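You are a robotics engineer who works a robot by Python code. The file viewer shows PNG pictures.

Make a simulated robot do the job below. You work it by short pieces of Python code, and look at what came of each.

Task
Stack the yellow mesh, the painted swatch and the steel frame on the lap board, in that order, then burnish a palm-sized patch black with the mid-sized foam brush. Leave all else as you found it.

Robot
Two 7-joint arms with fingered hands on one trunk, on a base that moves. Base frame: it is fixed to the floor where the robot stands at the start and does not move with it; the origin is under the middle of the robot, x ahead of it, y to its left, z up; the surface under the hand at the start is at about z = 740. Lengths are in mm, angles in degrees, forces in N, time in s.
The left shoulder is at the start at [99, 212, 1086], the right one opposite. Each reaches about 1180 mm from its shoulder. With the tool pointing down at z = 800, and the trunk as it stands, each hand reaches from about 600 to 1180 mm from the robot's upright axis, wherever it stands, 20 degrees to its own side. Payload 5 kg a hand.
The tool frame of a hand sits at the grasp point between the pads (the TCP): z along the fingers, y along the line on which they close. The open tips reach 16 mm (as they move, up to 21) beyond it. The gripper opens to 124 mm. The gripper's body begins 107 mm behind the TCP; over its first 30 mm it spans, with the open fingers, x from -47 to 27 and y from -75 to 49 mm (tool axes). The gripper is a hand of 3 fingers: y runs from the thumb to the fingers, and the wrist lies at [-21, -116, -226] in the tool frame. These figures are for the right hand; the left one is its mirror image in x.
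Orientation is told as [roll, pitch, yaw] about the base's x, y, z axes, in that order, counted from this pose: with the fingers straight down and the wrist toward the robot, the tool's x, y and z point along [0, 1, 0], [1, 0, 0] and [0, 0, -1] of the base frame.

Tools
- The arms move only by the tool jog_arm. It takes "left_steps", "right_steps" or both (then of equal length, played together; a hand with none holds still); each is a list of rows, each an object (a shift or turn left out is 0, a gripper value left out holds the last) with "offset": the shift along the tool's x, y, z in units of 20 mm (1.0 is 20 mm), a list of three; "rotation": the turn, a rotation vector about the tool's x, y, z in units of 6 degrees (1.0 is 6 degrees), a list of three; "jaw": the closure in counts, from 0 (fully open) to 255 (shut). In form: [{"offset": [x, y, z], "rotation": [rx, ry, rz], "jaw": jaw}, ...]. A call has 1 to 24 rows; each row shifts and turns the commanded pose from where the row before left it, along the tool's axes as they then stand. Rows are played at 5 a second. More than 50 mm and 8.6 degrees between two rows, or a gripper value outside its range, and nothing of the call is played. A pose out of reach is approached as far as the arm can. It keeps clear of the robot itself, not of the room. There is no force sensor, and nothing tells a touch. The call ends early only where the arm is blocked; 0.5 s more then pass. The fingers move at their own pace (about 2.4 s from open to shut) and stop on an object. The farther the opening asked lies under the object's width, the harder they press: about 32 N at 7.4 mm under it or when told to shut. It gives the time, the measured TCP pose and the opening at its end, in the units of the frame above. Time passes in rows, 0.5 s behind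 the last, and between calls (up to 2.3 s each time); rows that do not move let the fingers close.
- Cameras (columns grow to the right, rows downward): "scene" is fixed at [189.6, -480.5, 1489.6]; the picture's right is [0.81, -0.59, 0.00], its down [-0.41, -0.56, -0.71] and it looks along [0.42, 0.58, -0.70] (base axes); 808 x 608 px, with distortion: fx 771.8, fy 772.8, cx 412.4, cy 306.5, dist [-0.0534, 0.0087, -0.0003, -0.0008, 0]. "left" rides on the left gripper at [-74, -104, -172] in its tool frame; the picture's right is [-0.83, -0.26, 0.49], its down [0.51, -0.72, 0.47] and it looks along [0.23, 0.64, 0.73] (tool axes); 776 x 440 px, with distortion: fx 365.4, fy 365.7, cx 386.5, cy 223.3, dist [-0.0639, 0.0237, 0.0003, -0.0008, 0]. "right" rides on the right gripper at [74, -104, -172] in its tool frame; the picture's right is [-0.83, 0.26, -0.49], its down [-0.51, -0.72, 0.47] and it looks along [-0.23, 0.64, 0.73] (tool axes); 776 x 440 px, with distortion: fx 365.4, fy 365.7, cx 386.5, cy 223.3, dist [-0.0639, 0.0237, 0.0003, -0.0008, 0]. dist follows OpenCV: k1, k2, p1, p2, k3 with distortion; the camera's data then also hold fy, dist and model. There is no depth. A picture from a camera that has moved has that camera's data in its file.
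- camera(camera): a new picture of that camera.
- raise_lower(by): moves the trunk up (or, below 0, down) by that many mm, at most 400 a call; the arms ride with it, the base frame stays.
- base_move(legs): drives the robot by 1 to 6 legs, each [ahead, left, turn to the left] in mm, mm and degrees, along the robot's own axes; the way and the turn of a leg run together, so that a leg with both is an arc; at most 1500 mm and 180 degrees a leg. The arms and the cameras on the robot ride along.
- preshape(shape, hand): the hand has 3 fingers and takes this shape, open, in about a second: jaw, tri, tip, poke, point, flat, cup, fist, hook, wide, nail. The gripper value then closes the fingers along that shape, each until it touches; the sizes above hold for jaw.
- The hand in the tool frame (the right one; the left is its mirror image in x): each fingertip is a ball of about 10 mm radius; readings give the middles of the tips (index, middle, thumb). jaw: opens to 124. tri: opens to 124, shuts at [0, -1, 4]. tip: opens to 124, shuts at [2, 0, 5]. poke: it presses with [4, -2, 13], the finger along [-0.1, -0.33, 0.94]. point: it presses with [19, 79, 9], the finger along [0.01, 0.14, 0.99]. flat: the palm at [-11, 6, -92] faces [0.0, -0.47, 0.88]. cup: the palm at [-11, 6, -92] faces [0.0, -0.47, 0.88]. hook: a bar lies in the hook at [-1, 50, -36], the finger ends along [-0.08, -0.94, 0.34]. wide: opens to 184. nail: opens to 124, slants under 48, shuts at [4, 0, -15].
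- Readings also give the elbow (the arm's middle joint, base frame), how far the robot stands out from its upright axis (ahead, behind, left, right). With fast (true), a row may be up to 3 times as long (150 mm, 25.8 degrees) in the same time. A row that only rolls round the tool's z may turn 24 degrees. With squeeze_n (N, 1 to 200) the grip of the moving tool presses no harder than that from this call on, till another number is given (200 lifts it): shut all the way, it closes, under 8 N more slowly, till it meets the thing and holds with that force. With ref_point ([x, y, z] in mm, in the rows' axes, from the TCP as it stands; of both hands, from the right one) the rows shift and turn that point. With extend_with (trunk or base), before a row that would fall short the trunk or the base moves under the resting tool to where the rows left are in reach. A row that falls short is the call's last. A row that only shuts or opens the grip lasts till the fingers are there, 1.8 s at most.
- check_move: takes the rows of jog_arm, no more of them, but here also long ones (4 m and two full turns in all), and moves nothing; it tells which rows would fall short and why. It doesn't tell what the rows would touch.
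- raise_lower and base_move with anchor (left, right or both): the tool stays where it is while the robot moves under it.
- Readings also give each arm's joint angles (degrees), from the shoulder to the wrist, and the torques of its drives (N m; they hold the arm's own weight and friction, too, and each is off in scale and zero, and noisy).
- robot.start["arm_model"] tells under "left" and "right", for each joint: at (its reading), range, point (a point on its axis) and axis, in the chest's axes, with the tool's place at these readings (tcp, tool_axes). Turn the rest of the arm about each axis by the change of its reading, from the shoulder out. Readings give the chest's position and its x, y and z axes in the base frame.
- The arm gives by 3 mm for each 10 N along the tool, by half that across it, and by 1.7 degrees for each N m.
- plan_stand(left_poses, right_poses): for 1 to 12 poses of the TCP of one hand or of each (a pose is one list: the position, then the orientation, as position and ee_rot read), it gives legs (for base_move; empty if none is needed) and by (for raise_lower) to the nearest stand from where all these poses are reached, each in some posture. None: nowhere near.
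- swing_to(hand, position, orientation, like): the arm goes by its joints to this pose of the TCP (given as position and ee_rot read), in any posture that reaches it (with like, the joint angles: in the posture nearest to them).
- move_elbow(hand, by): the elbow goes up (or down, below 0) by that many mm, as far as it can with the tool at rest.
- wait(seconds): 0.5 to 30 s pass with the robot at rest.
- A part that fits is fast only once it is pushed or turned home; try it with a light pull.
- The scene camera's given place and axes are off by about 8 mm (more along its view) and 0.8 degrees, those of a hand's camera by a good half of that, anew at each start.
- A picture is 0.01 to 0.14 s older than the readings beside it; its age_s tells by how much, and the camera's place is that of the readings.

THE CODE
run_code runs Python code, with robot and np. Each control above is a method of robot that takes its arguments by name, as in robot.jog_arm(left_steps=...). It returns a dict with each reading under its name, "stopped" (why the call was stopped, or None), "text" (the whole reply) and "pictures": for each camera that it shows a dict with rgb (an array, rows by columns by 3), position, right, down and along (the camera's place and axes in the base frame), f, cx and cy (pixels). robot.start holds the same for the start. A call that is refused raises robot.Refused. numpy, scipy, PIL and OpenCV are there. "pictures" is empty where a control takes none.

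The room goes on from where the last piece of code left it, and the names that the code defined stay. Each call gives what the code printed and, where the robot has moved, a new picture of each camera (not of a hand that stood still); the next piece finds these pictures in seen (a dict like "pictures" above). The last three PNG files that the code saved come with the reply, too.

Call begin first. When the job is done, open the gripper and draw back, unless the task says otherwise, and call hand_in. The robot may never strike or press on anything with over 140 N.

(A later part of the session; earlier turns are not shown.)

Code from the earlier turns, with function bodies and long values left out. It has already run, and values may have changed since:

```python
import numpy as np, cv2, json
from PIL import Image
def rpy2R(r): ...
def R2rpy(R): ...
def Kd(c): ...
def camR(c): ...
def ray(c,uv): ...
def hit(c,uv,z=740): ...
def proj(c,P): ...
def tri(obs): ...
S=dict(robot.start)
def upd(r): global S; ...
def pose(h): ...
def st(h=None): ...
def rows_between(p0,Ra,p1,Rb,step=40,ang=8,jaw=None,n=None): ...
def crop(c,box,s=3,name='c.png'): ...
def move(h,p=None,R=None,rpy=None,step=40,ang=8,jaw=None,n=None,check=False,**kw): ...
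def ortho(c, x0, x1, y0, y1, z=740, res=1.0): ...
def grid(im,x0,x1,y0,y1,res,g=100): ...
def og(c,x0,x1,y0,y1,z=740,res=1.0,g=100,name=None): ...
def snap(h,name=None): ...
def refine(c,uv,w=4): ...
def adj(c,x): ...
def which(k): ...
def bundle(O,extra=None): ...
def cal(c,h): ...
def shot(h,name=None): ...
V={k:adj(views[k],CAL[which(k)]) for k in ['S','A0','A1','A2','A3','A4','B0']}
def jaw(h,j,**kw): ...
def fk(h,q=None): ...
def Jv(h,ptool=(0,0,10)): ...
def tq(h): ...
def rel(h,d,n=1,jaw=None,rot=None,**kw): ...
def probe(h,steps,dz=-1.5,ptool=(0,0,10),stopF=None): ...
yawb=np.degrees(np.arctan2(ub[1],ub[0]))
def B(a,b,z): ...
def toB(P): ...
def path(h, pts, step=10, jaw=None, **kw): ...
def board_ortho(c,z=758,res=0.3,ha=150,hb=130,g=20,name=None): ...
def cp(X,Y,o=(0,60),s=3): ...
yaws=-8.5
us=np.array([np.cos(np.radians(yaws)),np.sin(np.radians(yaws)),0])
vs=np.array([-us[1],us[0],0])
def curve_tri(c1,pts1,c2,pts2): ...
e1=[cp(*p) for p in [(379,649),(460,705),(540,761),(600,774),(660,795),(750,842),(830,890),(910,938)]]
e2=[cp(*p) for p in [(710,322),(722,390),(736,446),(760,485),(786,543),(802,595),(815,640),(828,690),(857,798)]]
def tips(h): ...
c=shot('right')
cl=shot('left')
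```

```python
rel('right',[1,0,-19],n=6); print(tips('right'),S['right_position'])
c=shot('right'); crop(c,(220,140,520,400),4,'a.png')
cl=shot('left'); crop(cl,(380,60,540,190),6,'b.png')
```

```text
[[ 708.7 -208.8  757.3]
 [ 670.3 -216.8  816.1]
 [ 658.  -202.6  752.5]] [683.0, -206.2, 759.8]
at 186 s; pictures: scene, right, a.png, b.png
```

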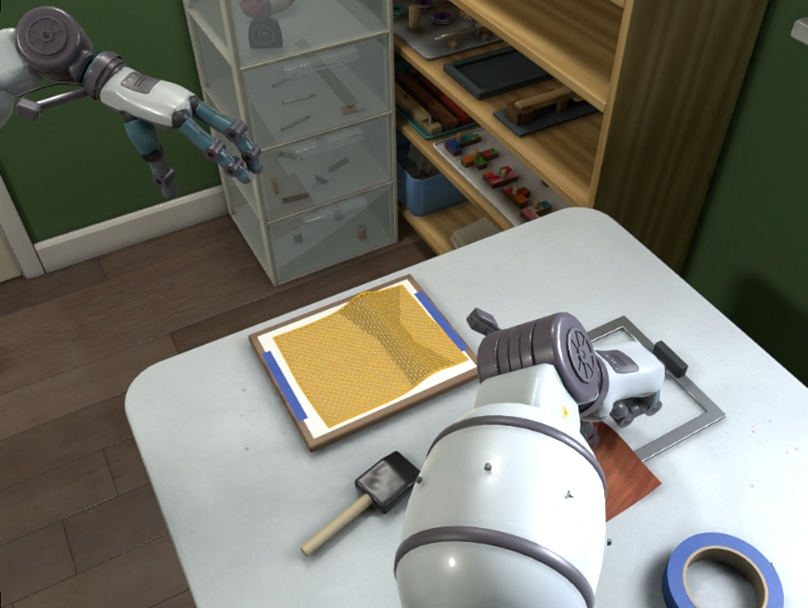

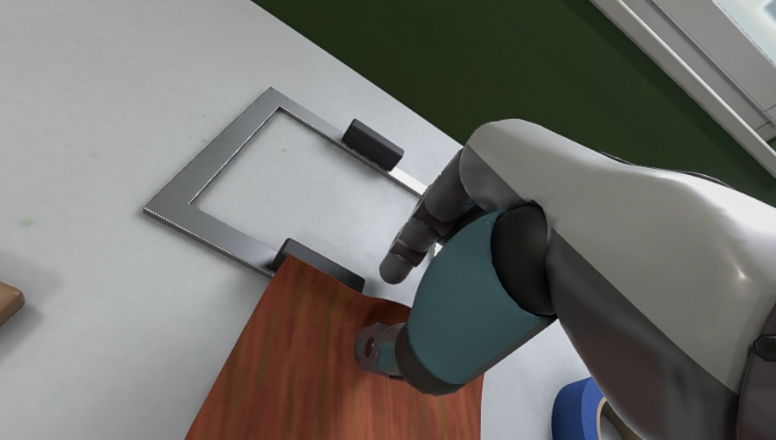

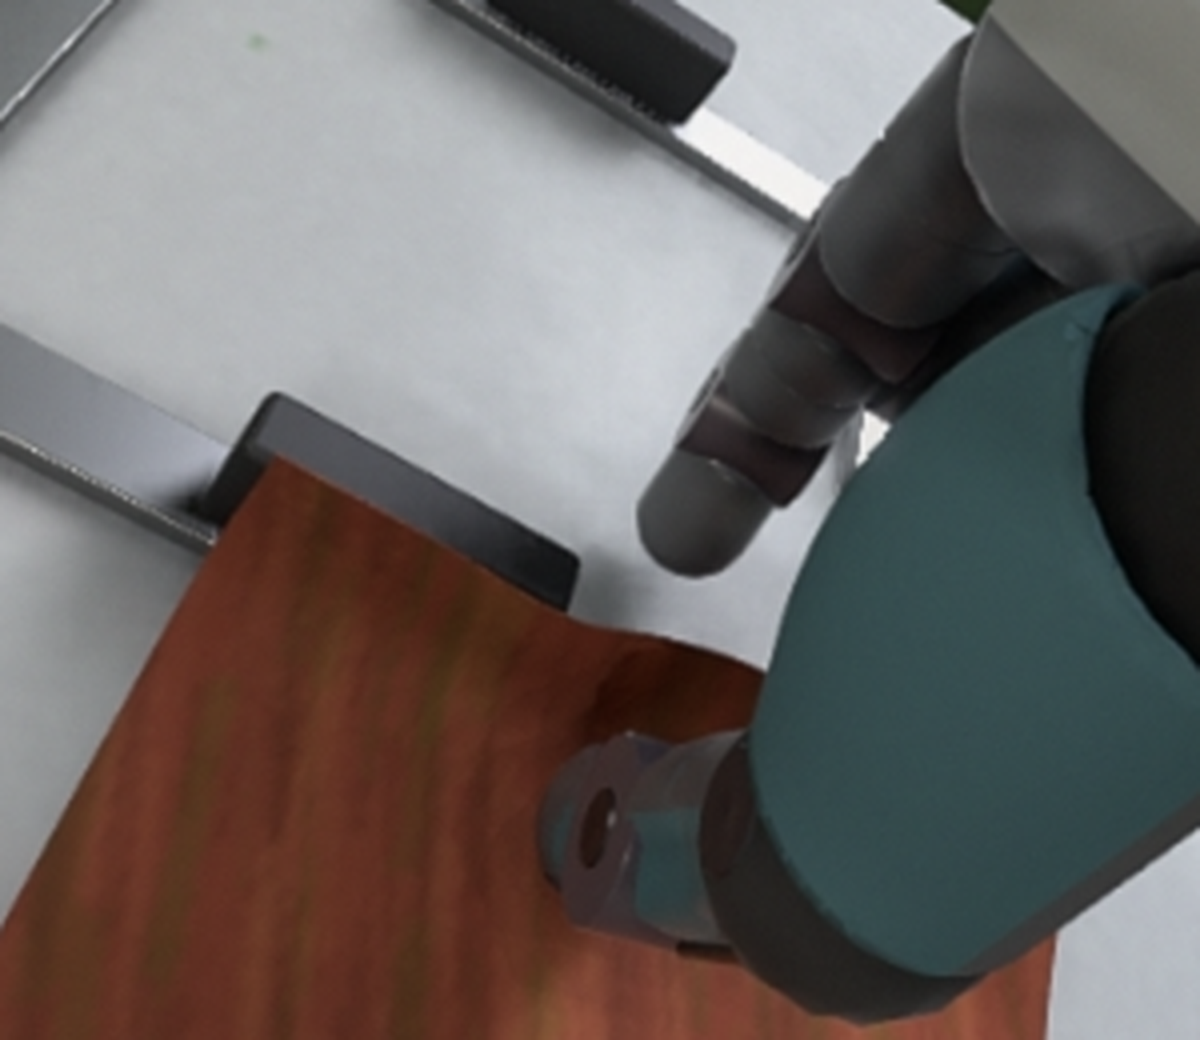

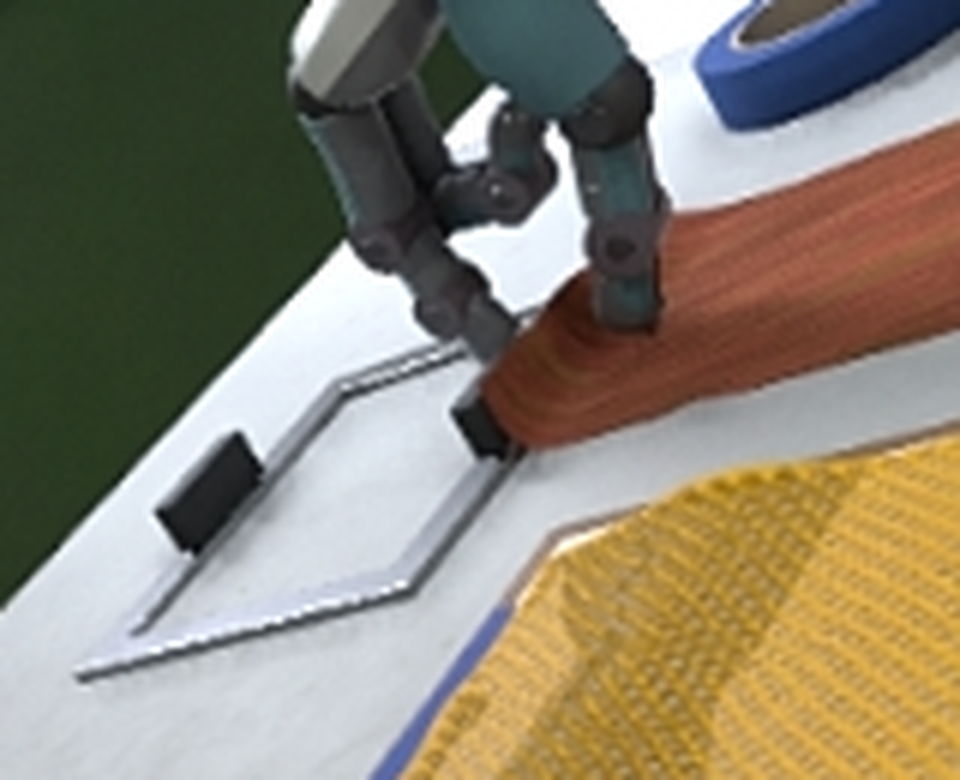

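```python
R=pose('right')[1]
rows=[{'offset':(R.T@(-2.2*us)/20).tolist(),'jaw':j} for j in (202,212,222,232,242,255)]
r=upd(robot.jog_arm(right_steps=rows,squeeze_n=15)); jaw('right',255)
print(tips('right'),S['right_position'],S['right_width'],S['right_fingertips'])
c=shot('right'); crop(c,(220,140,520,400),4,'a.png')
cl=shot('left'); crop(cl,(380,60,540,190),6,'b.png')
```

```text
[[ 680.2 -202.4  756.2]
 [ 657.1 -215.7  828.4]
 [ 664.2 -203.4  756.1]] [670.1, -203.7, 759.8] 0.5 [[2.8, 9.3, 4.8], [-13.5, -2.4, -69.5], [-0.6, -6.3, 2.9]]
at 190 s; pictures: scene, right, a.png, b.png
```

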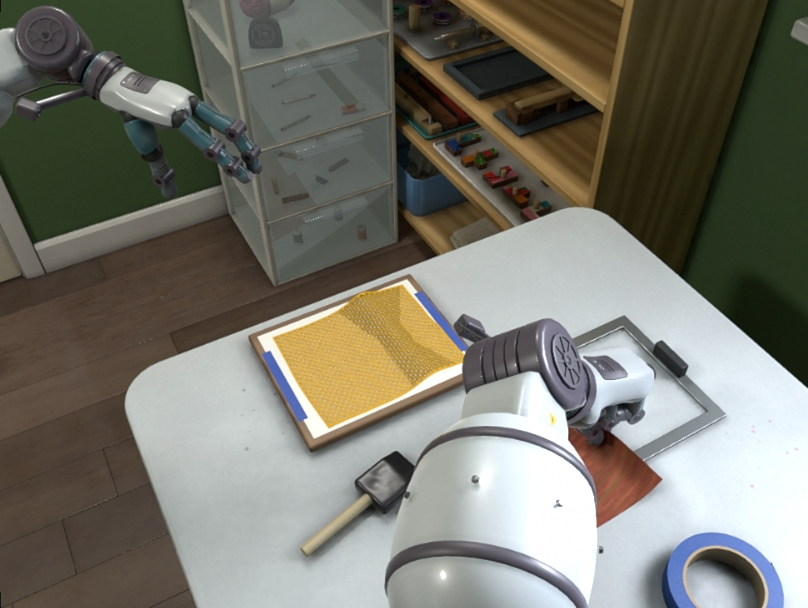

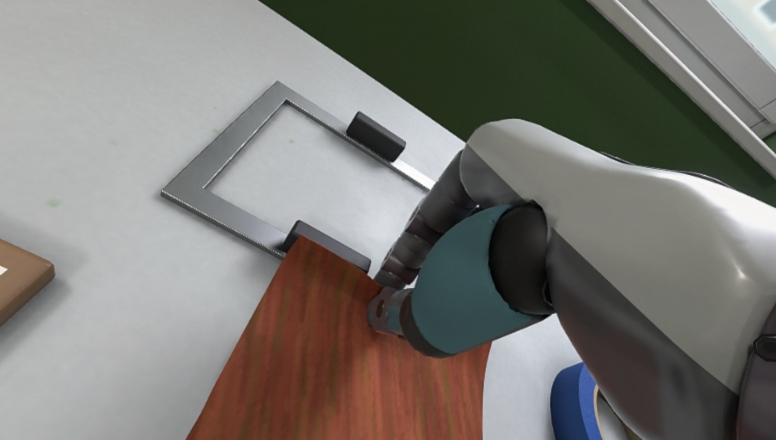

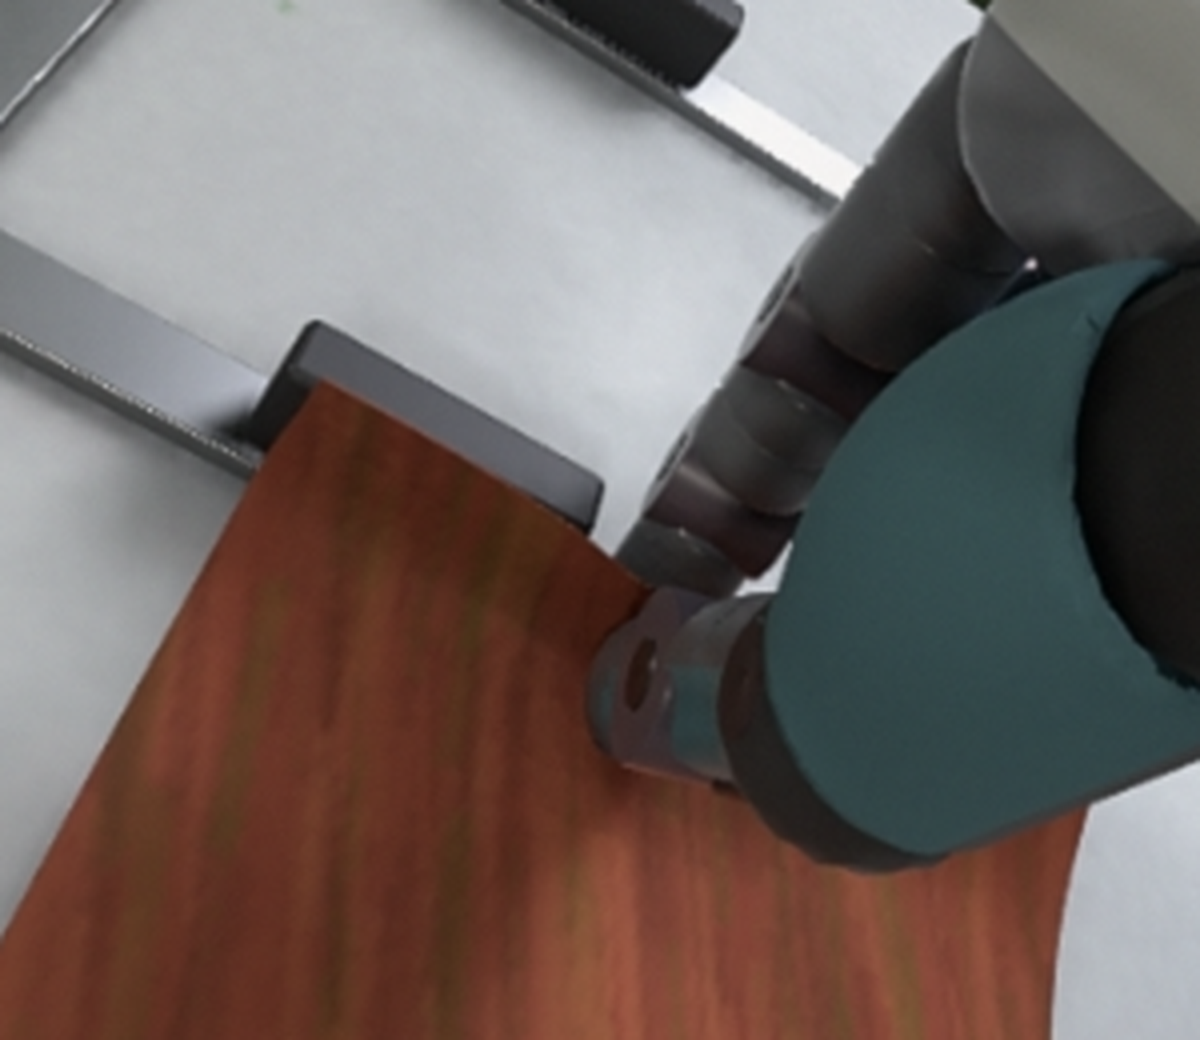

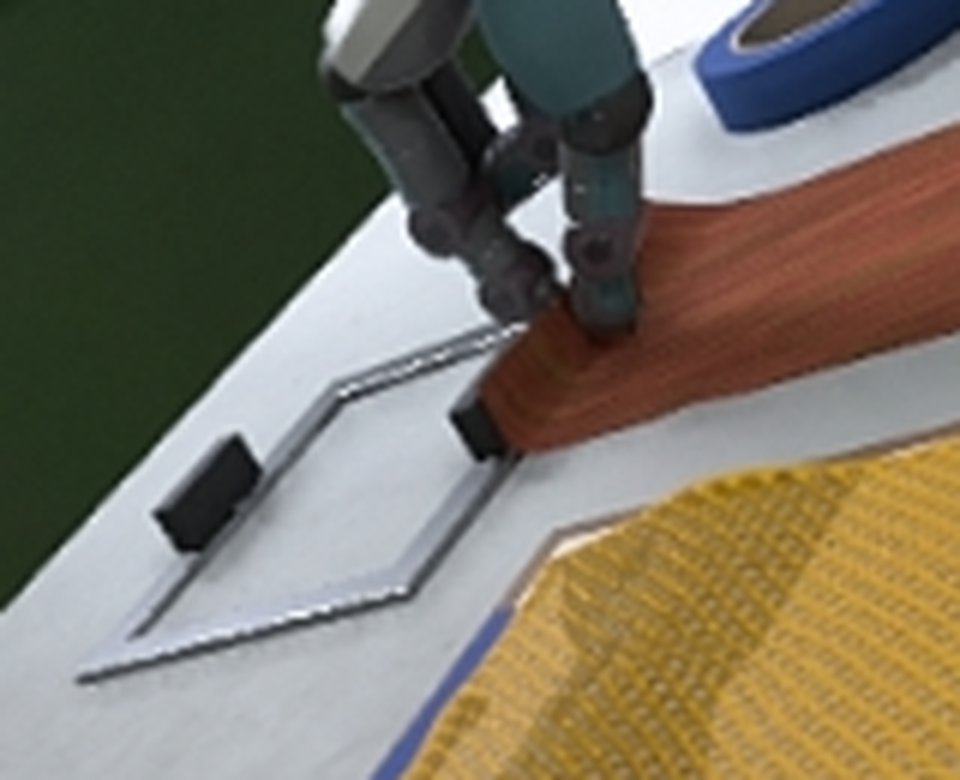

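```python
rel('right',[-4,0,30],n=6)
c=shot('right'); crop(c,(220,140,520,400),3,'a.png'); print(S['right_width'],S['right_fingertips'])
```

```text
0.5 [[2.8, 9.3, 4.8], [-12.6, -3.6, -70.2], [-0.6, -6.3, 2.9]]
at 191 s; pictures: scene, right, a.png
```

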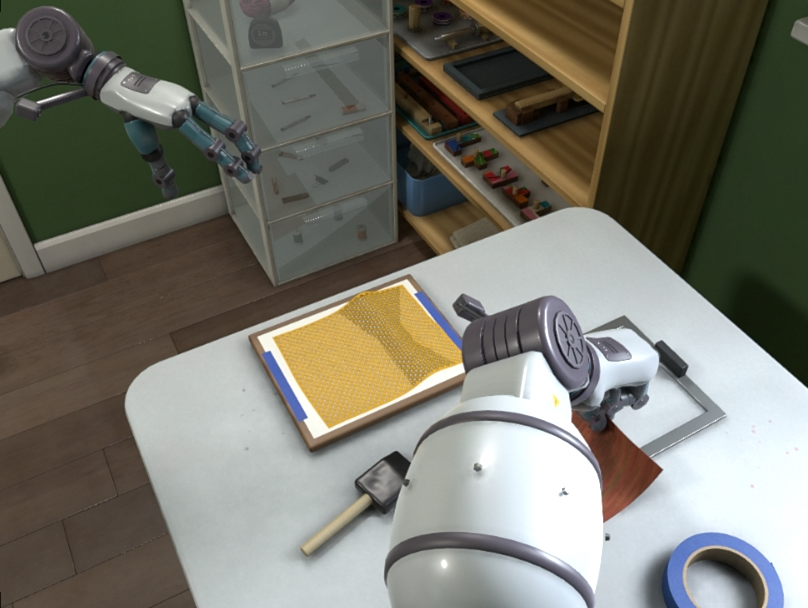

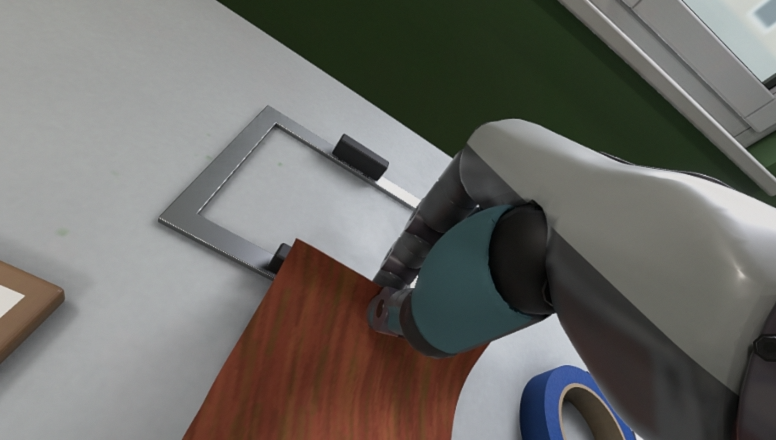

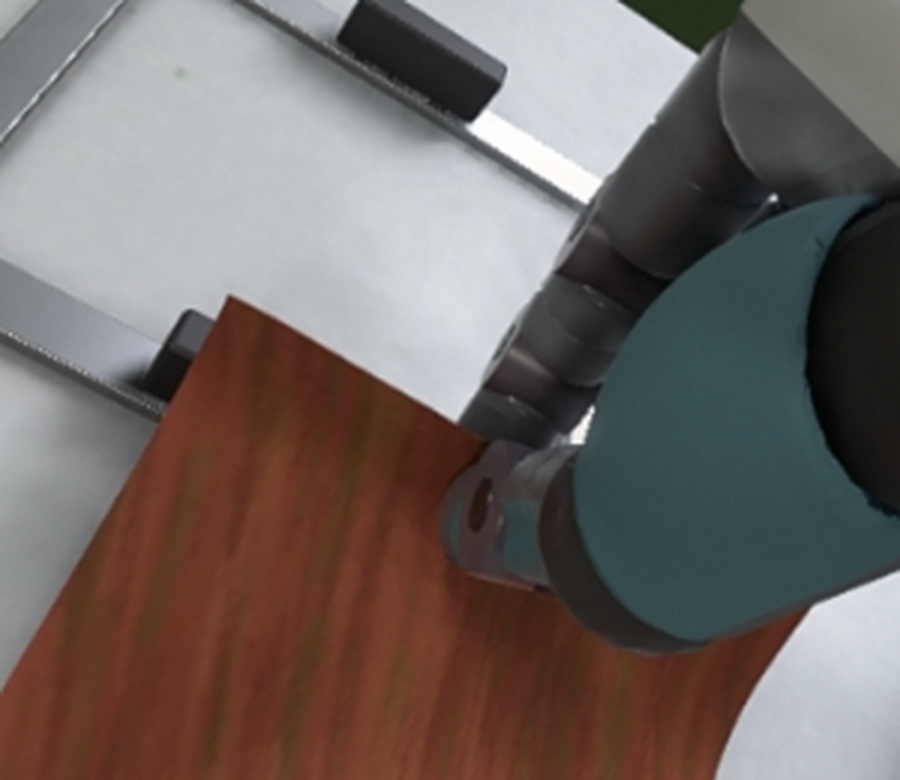

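```python
path('right',[([645,-200,850],None),([610,-195,920],None),([590,-190,990],rpy2R([0,0,yaws]))],step=12)
for p,rpy in [(B(-60,10,990),[0,10,yawb]),(B(90,10,790),[0,10,yawb]),(B(90,10,790),[0,20,yawb])]: print(move('right',p,rpy=rpy,check=True))
path('right',[(B(-60,10,985),rpy2R([0,5,yawb]))],step=18); st('right')
upd(robot.wait(seconds=1))
cl=shot('left'); crop(cl,(360,0,720,260),3,'a.png')
```

```text
every row is in reach
right fingertips at the last pose, as now bent (base frame): [[479.0, 84.0, 983.0], [476.0, 68.0, 1060.0], [464.0, 83.0, 987.0]]
every row is in reach
right fingertips at the last pose, as now bent (base frame): [[628.0, 64.0, 783.0], [625.0, 49.0, 860.0], [613.0, 63.0, 788.0]]
every row is in reach
right fingertips at the last pose, as now bent (base frame): [[627.0, 64.0, 781.0], [637.0, 47.0, 858.0], [612.0, 63.0, 789.0]]
right [469.3, 82.4, 982.6] [0.0, 4.5, -7.4] w 0.5 tip q [128.5, 15.0, -77.8, 88.8, 59.9, -96.4, 75.9] elb [219.1, -329.4, 1118.1]
at 202 s; pictures: scene, right, a.png
```

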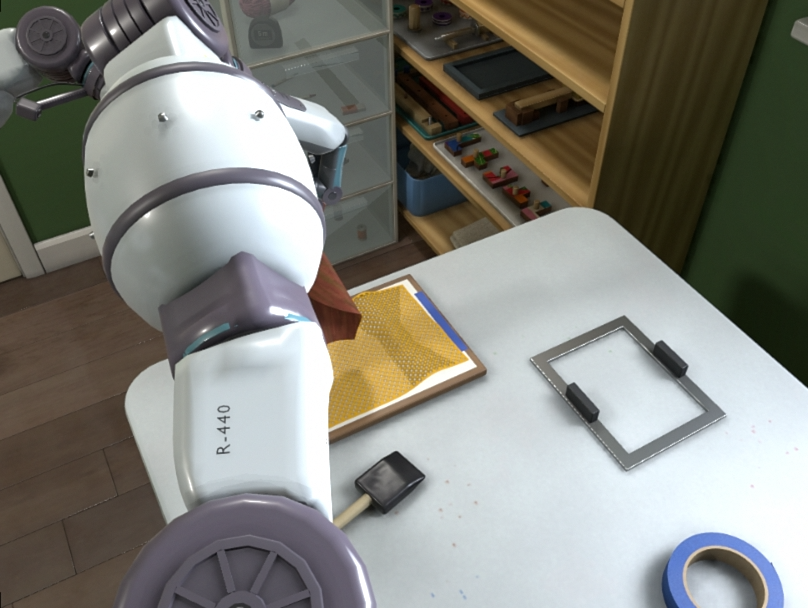

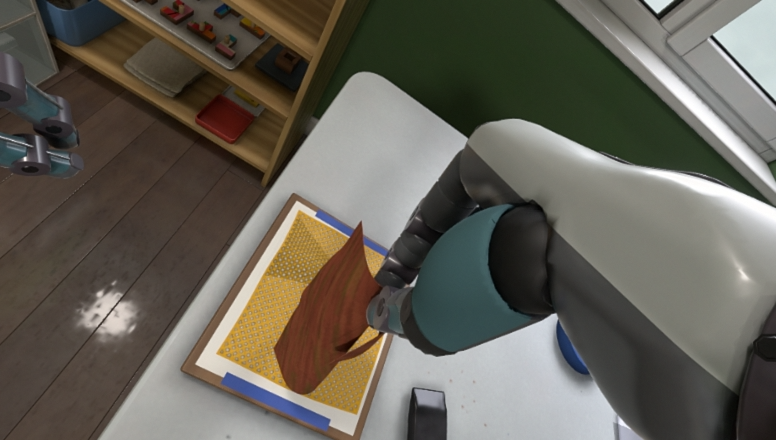

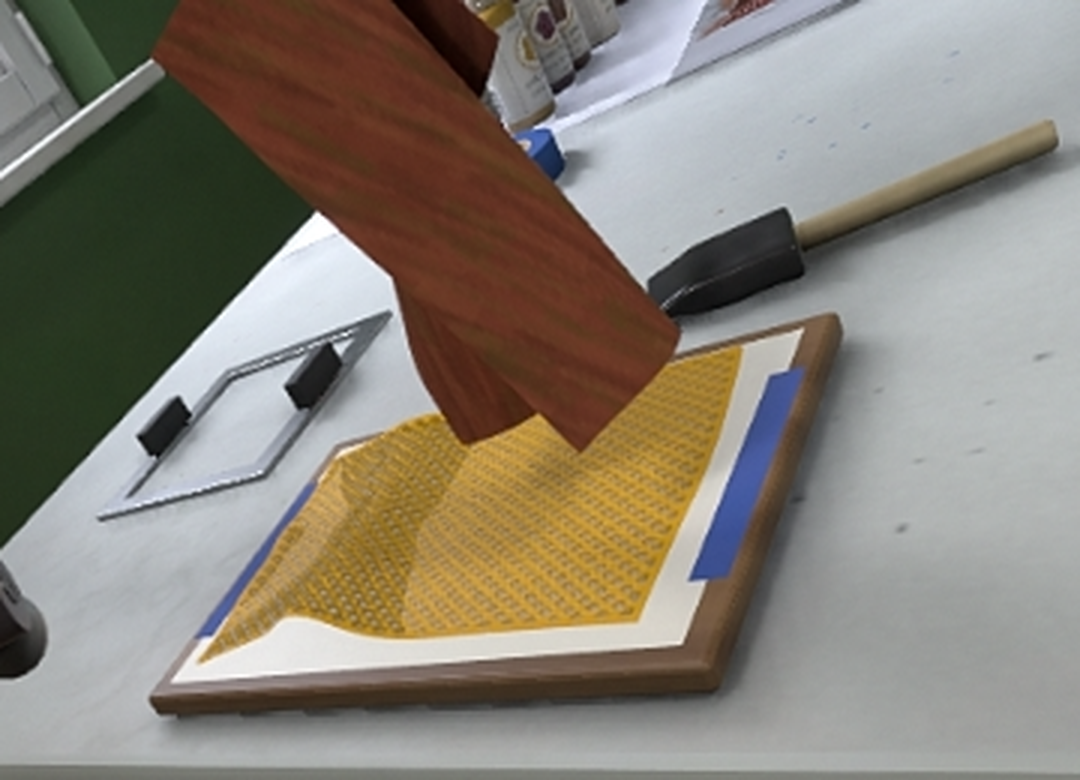

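```python
cr=shot('right')
for n,o in [('nl',[(cr,(274,349)),(cl,(553.5,150.5))]),('fl',[(cr,(360,222)),(cl,(411,19))])]:
    P,e=tri(o); print(n,e,toB(P))
print(move('right',B(-185,10,930),rpy=[0,5,yawb],check=True))
path('right',[(B(-185,10,975),None),(B(-185,10,930),None)],step=15)
path('right',[(B(-160,10,905),None),(B(-120,10,880),None),(B(-90,10,865),None)],step=10); st('right')
cl=shot('left'); crop(cl,(416,0,776,260),3,'a.png')
```

```text
nl [array([-0. ,  0.2]), array([-0.2,  0. ])] [-71.6  31.5 791.6]
fl [array([-0.1, -1.7]), array([ 1.2, -0.3])] [-10.7  43.7 969.7]
every row is in reach
right fingertips at the last pose, as now bent (base frame): [[356.0, 100.0, 926.0], [347.0, 85.0, 1003.0], [340.0, 98.0, 929.0]]
right [441.3, 85.1, 864.5] [-0.2, 4.6, -7.3] w 0.5 tip q [124.2, 17.2, -86.4, 95.6, 56.2, -90.4, 84.3] elb [212.1, -346.5, 1073.8]
at 212 s; pictures: scene, right, a.png
```

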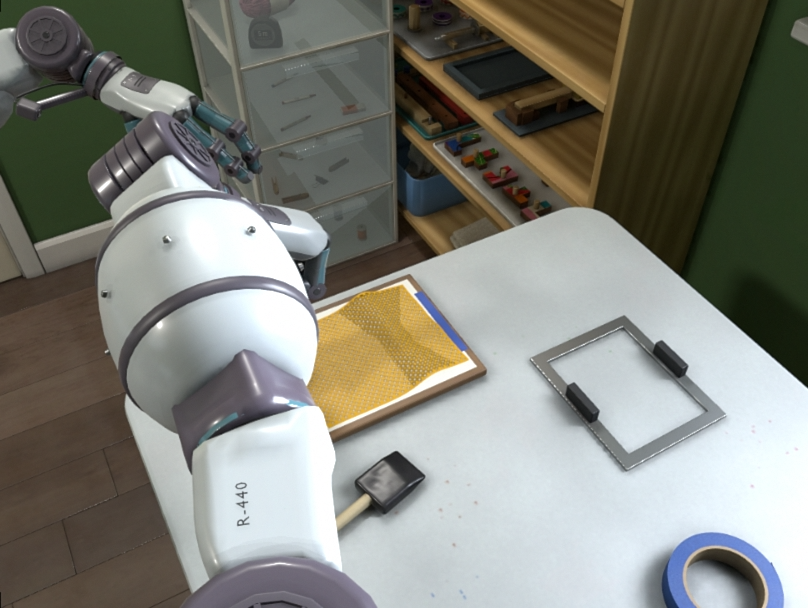

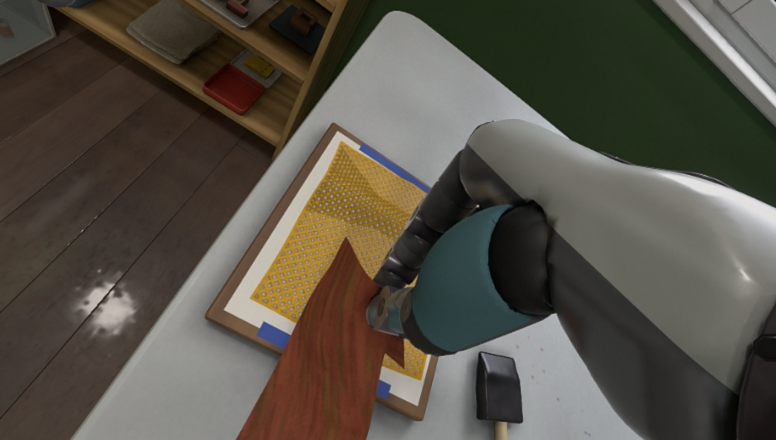

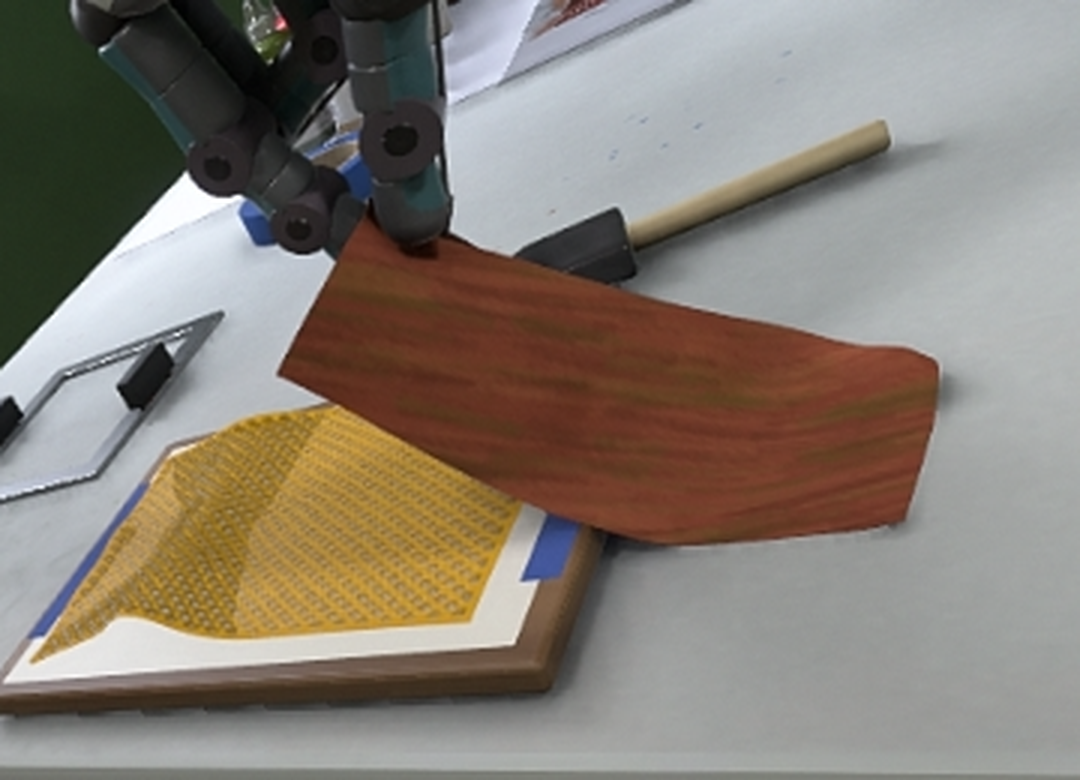

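```python
for p,rpy in [([230,260,850],[0,-20,-25]),([200,250,870],[0,-10,-20])]: print(move('left',p,rpy=rpy,check=True))
move('left',[350,370,880],rpy=[0,-20,-40]);
move('left',[220,270,860],rpy=[0,-15,-20]); st('left')
cl=shot('left'); crop(cl,(416,0,776,300),3,'a.png')
```

```text
every row is in reach
left fingertips at the last pose, as now bent (base frame): [[287.0, 225.0, 871.0], [299.0, 247.0, 871.0], [168.0, 290.0, 824.0]]
left hand would fall short: row 8 (row 8: joint 4 at its end (1 is at the shoulder); short by 11.0 mm and 1.0 degrees; the last pose is in reach with the trunk moved by 50.0 mm; with extend_with the robot looks for a place from which the rows are in reach)
left fingertips at the last pose, as now bent (base frame): [[262.0, 219.0, 879.0], [272.0, 242.0, 879.0], [133.0, 276.0, 856.0]]
left [222.0, 269.3, 859.9] [0.2, -15.1, -20.3] w 123.9 jaw q [69.6, 94.9, -41.7, 143.3, 47.5, -40.6, 50.8] elb [-234.3, 663.3, 1114.7]
at 219 s; pictures: scene, left, a.png
```

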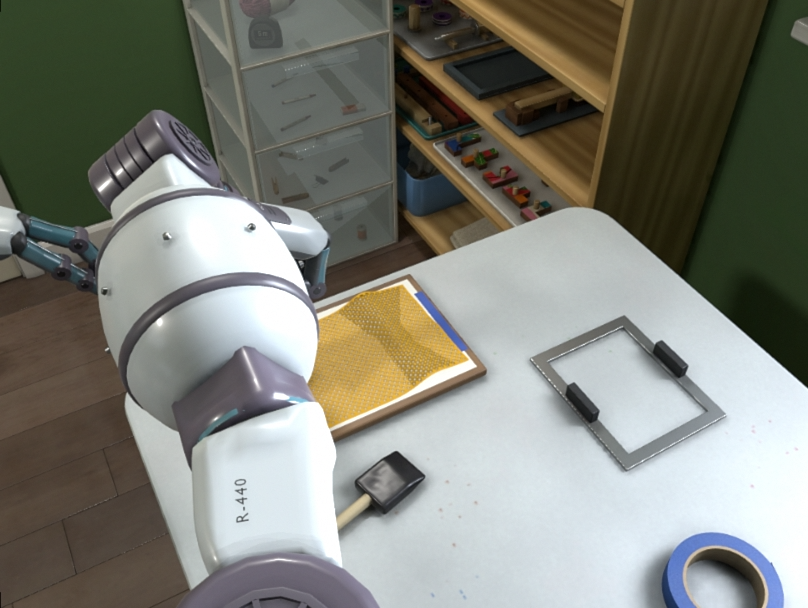

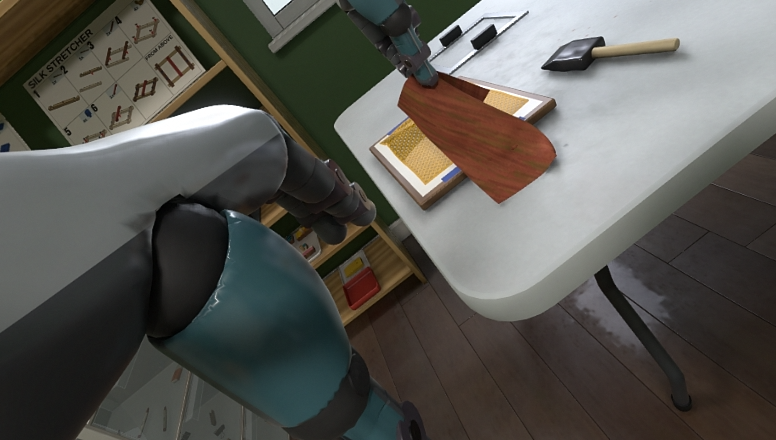

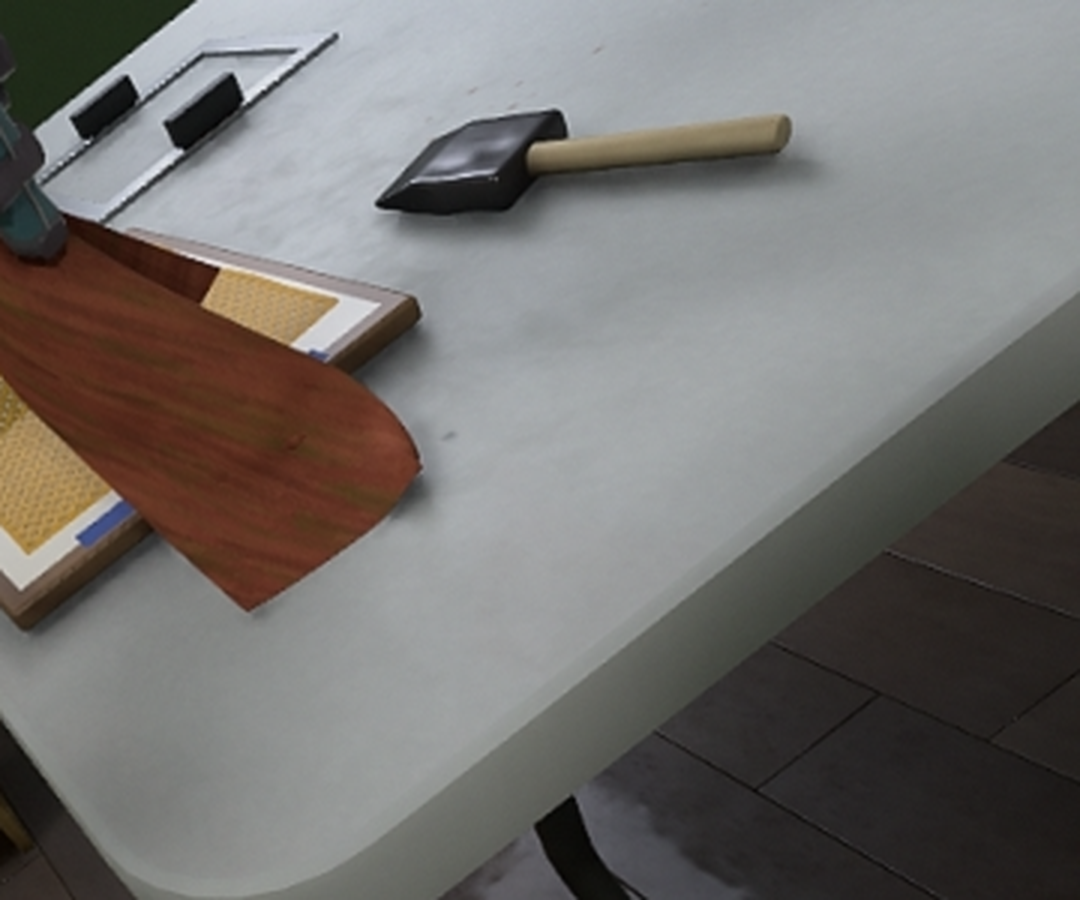

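```python
path('right',[(B(-60,25,845),None),(B(-20,35,825),None)],step=8); st('right')
cl=shot('left'); crop(cl,(330,0,690,300),3,'a.png')
```

```text
right [512.3, 101.5, 821.6] [-0.2, 4.6, -7.4] w 0.5 tip q [122.2, 12.2, -88.0, 81.7, 54.4, -83.4, 78.1] elb [222.9, -308.0, 1056.9]
at 225 s; pictures: scene, right, a.png
```

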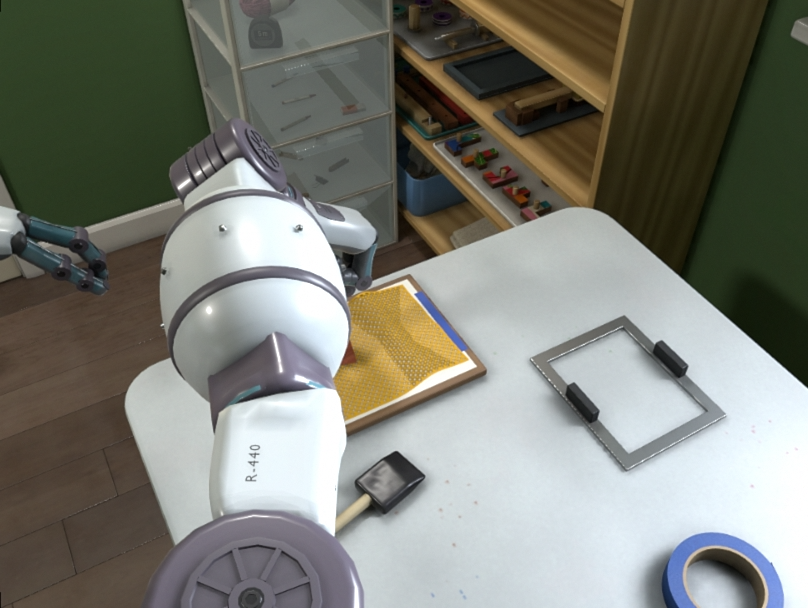

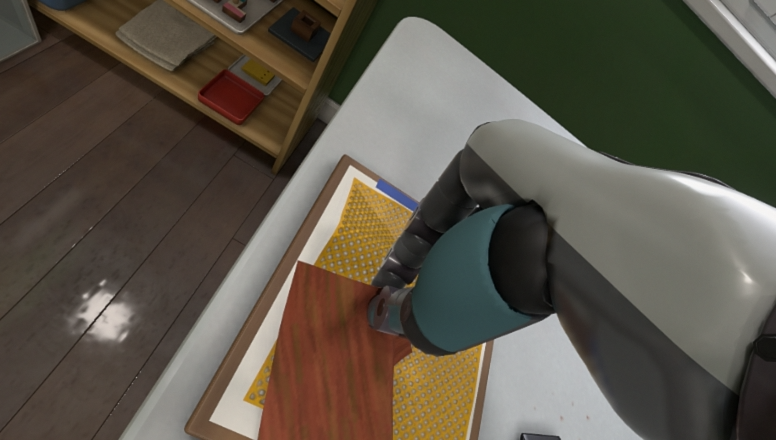

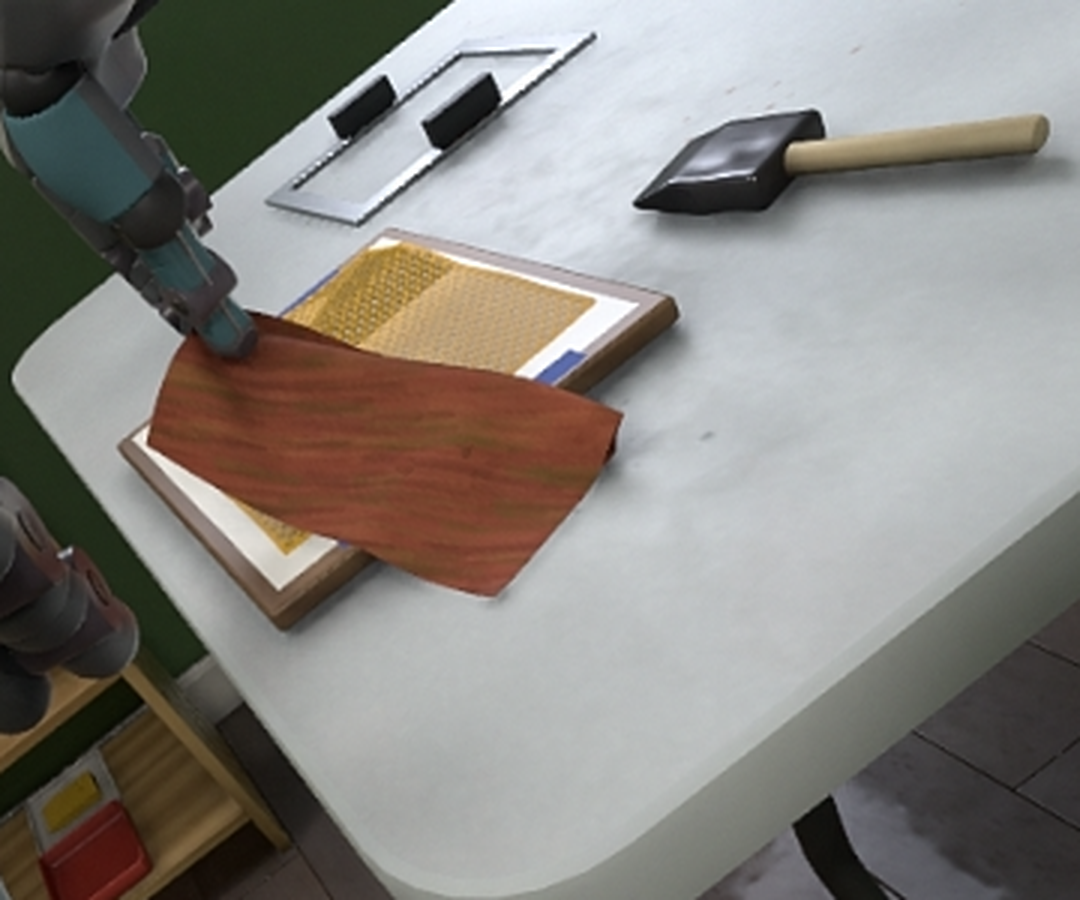

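```python
path('right',[(B(-40,30,880),None),(B(-70,25,940),None),(B(-90,20,990),rpy2R([0,0,yawb]))],step=12)
path('right',[([400,-150,990],None),([380,-300,975],None)],step=20); st('right')
t=move('left',[260,-20,900],rpy=[0,-20,-40],check=True); print(t)
move('left',[330,200,900],rpy=[0,-15,-30])
move('left',[330,20,900],rpy=[0,-20,-55]); st('left')
cl=shot('left'); cr=shot('right'); crop(cl,(380,0,776,300),3,'a.png'); crop(cr,(220,180,520,440),3,'b.png')
```

```text
right [379.1, -299.7, 975.2] [0.2, 0.4, -7.6] w 0.5 tip q [129.7, 62.6, -78.8, 118.7, 65.7, -84.8, 62.6] elb [-2.0, -647.1, 1105.7]
left hand would fall short: row 2 (row 2: joint 4 at its end (1 is at the shoulder); short by 25.0 mm and 2.0 degrees; another posture of the arm reaches the last pose; with extend_with the robot looks for a place from which the rows are in reach)
left fingertips at the last pose, as now bent (base frame): [[307.0, -69.0, 921.0], [324.0, -50.0, 920.0], [209.0, 24.0, 873.0]]
left [328.2, 20.8, 896.3] [0.2, -19.9, -55.0] w 123.9 jaw q [89.6, 51.1, -48.3, 124.9, 69.0, -55.4, 9.4] elb [21.1, 537.7, 910.1]
at 241 s; pictures: scene, right, left, a.png, b.png
```

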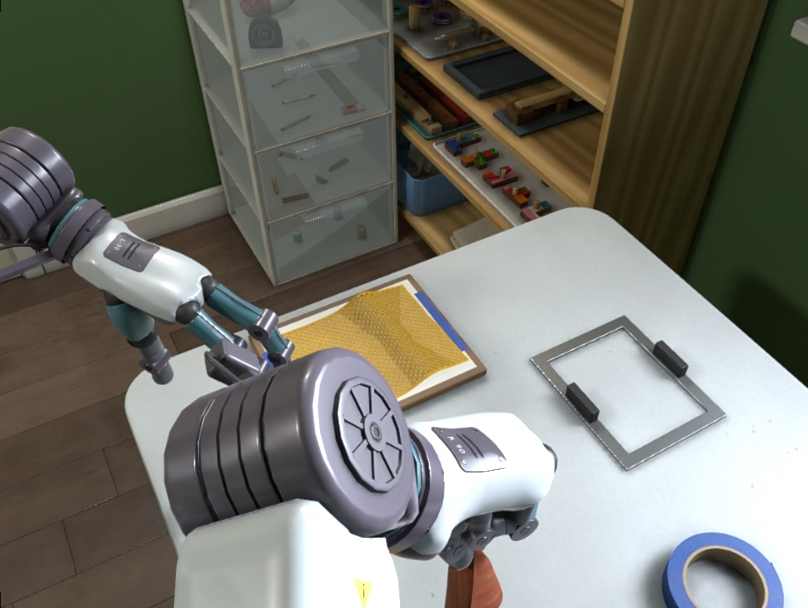

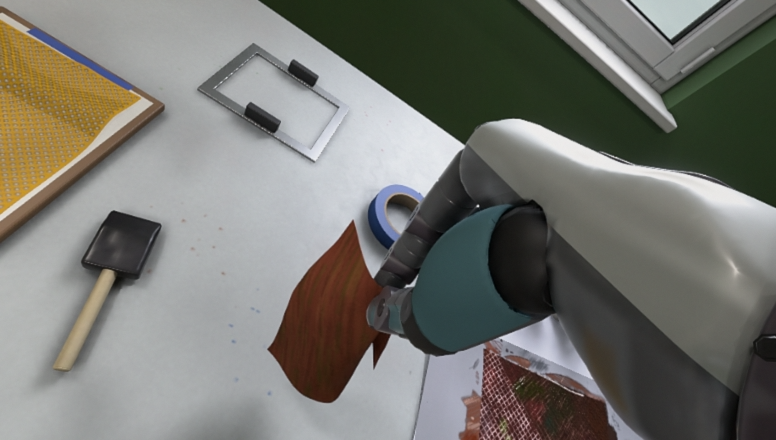

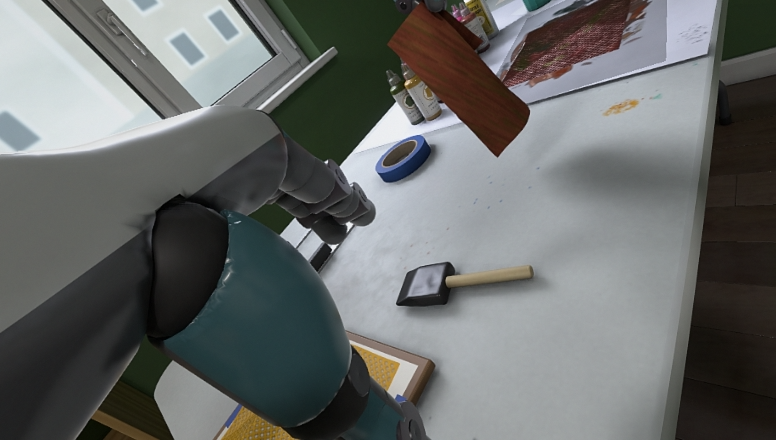

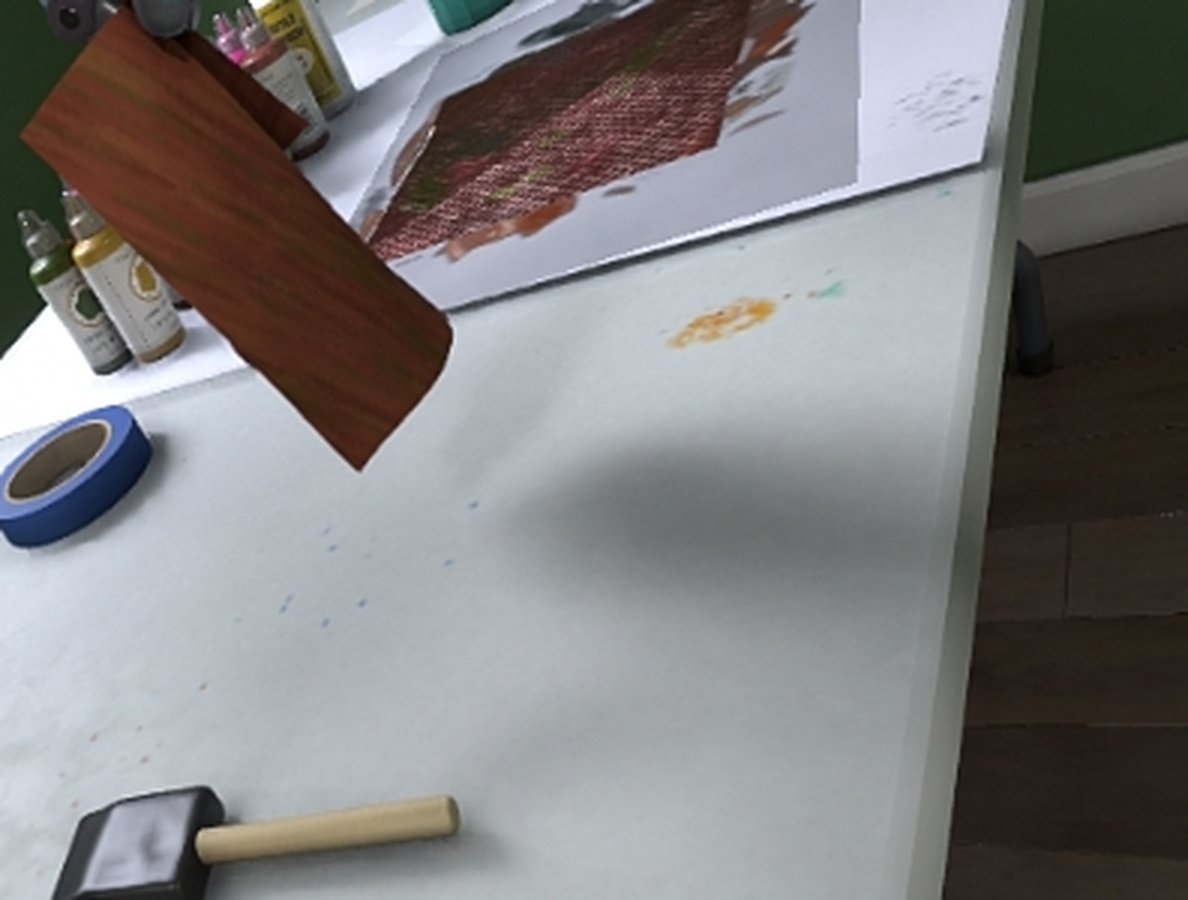

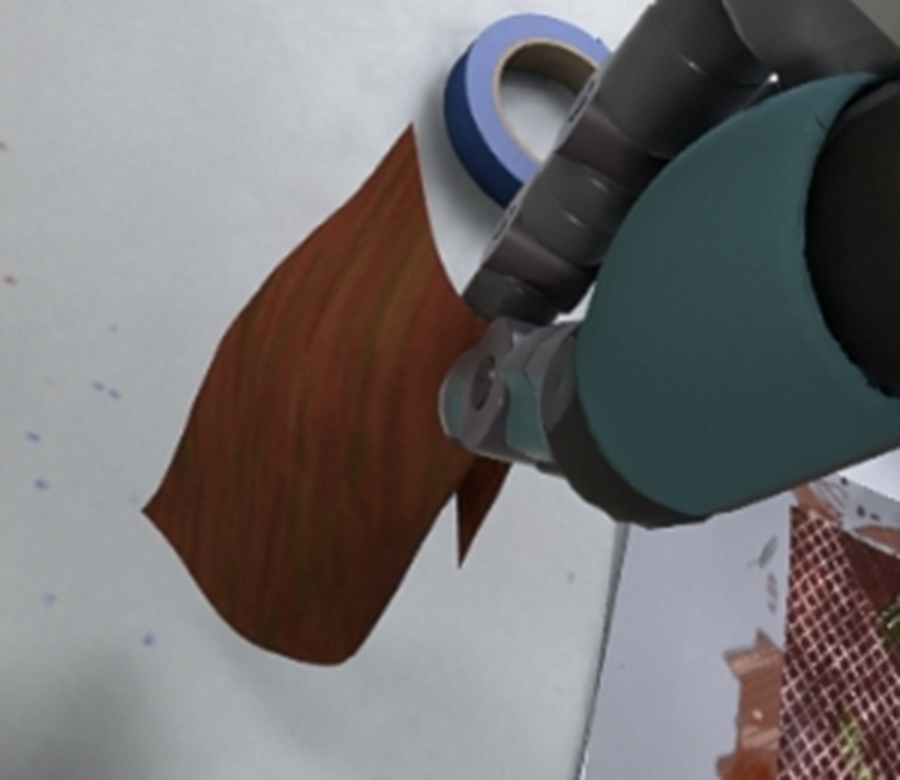

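```python
move('left',[330,30,910],rpy=[0,-32,-55])
ims=[]
for rpy in [[12,0,yawb],[25,0,yawb],[-15,0,yawb],[8,-30,yawb],[8,25,yawb]]:
    t=move('right',[380,-300,985],rpy=rpy,check=True)
    if not t.startswith('every'): print(rpy,t); continue
    move('right',[380,-300,985],rpy=rpy,ang=4); upd(robot.wait(seconds=0.7))
    cl=shot('left'); cr=shot('right')
    a=cv2.resize(cl['rgb'][0:260,380:640],None,fx=1.2,fy=1.2,interpolation=cv2.INTER_CUBIC); b=cv2.resize(cr['rgb'][180:440,230:490],None,fx=1.2,fy=1.2,interpolation=cv2.INTER_CUBIC)
    im=np.vstack([a,b]); cv2.putText(im,str(rpy[:2]),(5,20),0,0.6,(255,0,255),2); ims.append(im)
Image.fromarray(np.hstack(ims)).save('a.png')
```

```text
at 264 s; pictures: scene, right, left, a.png
```

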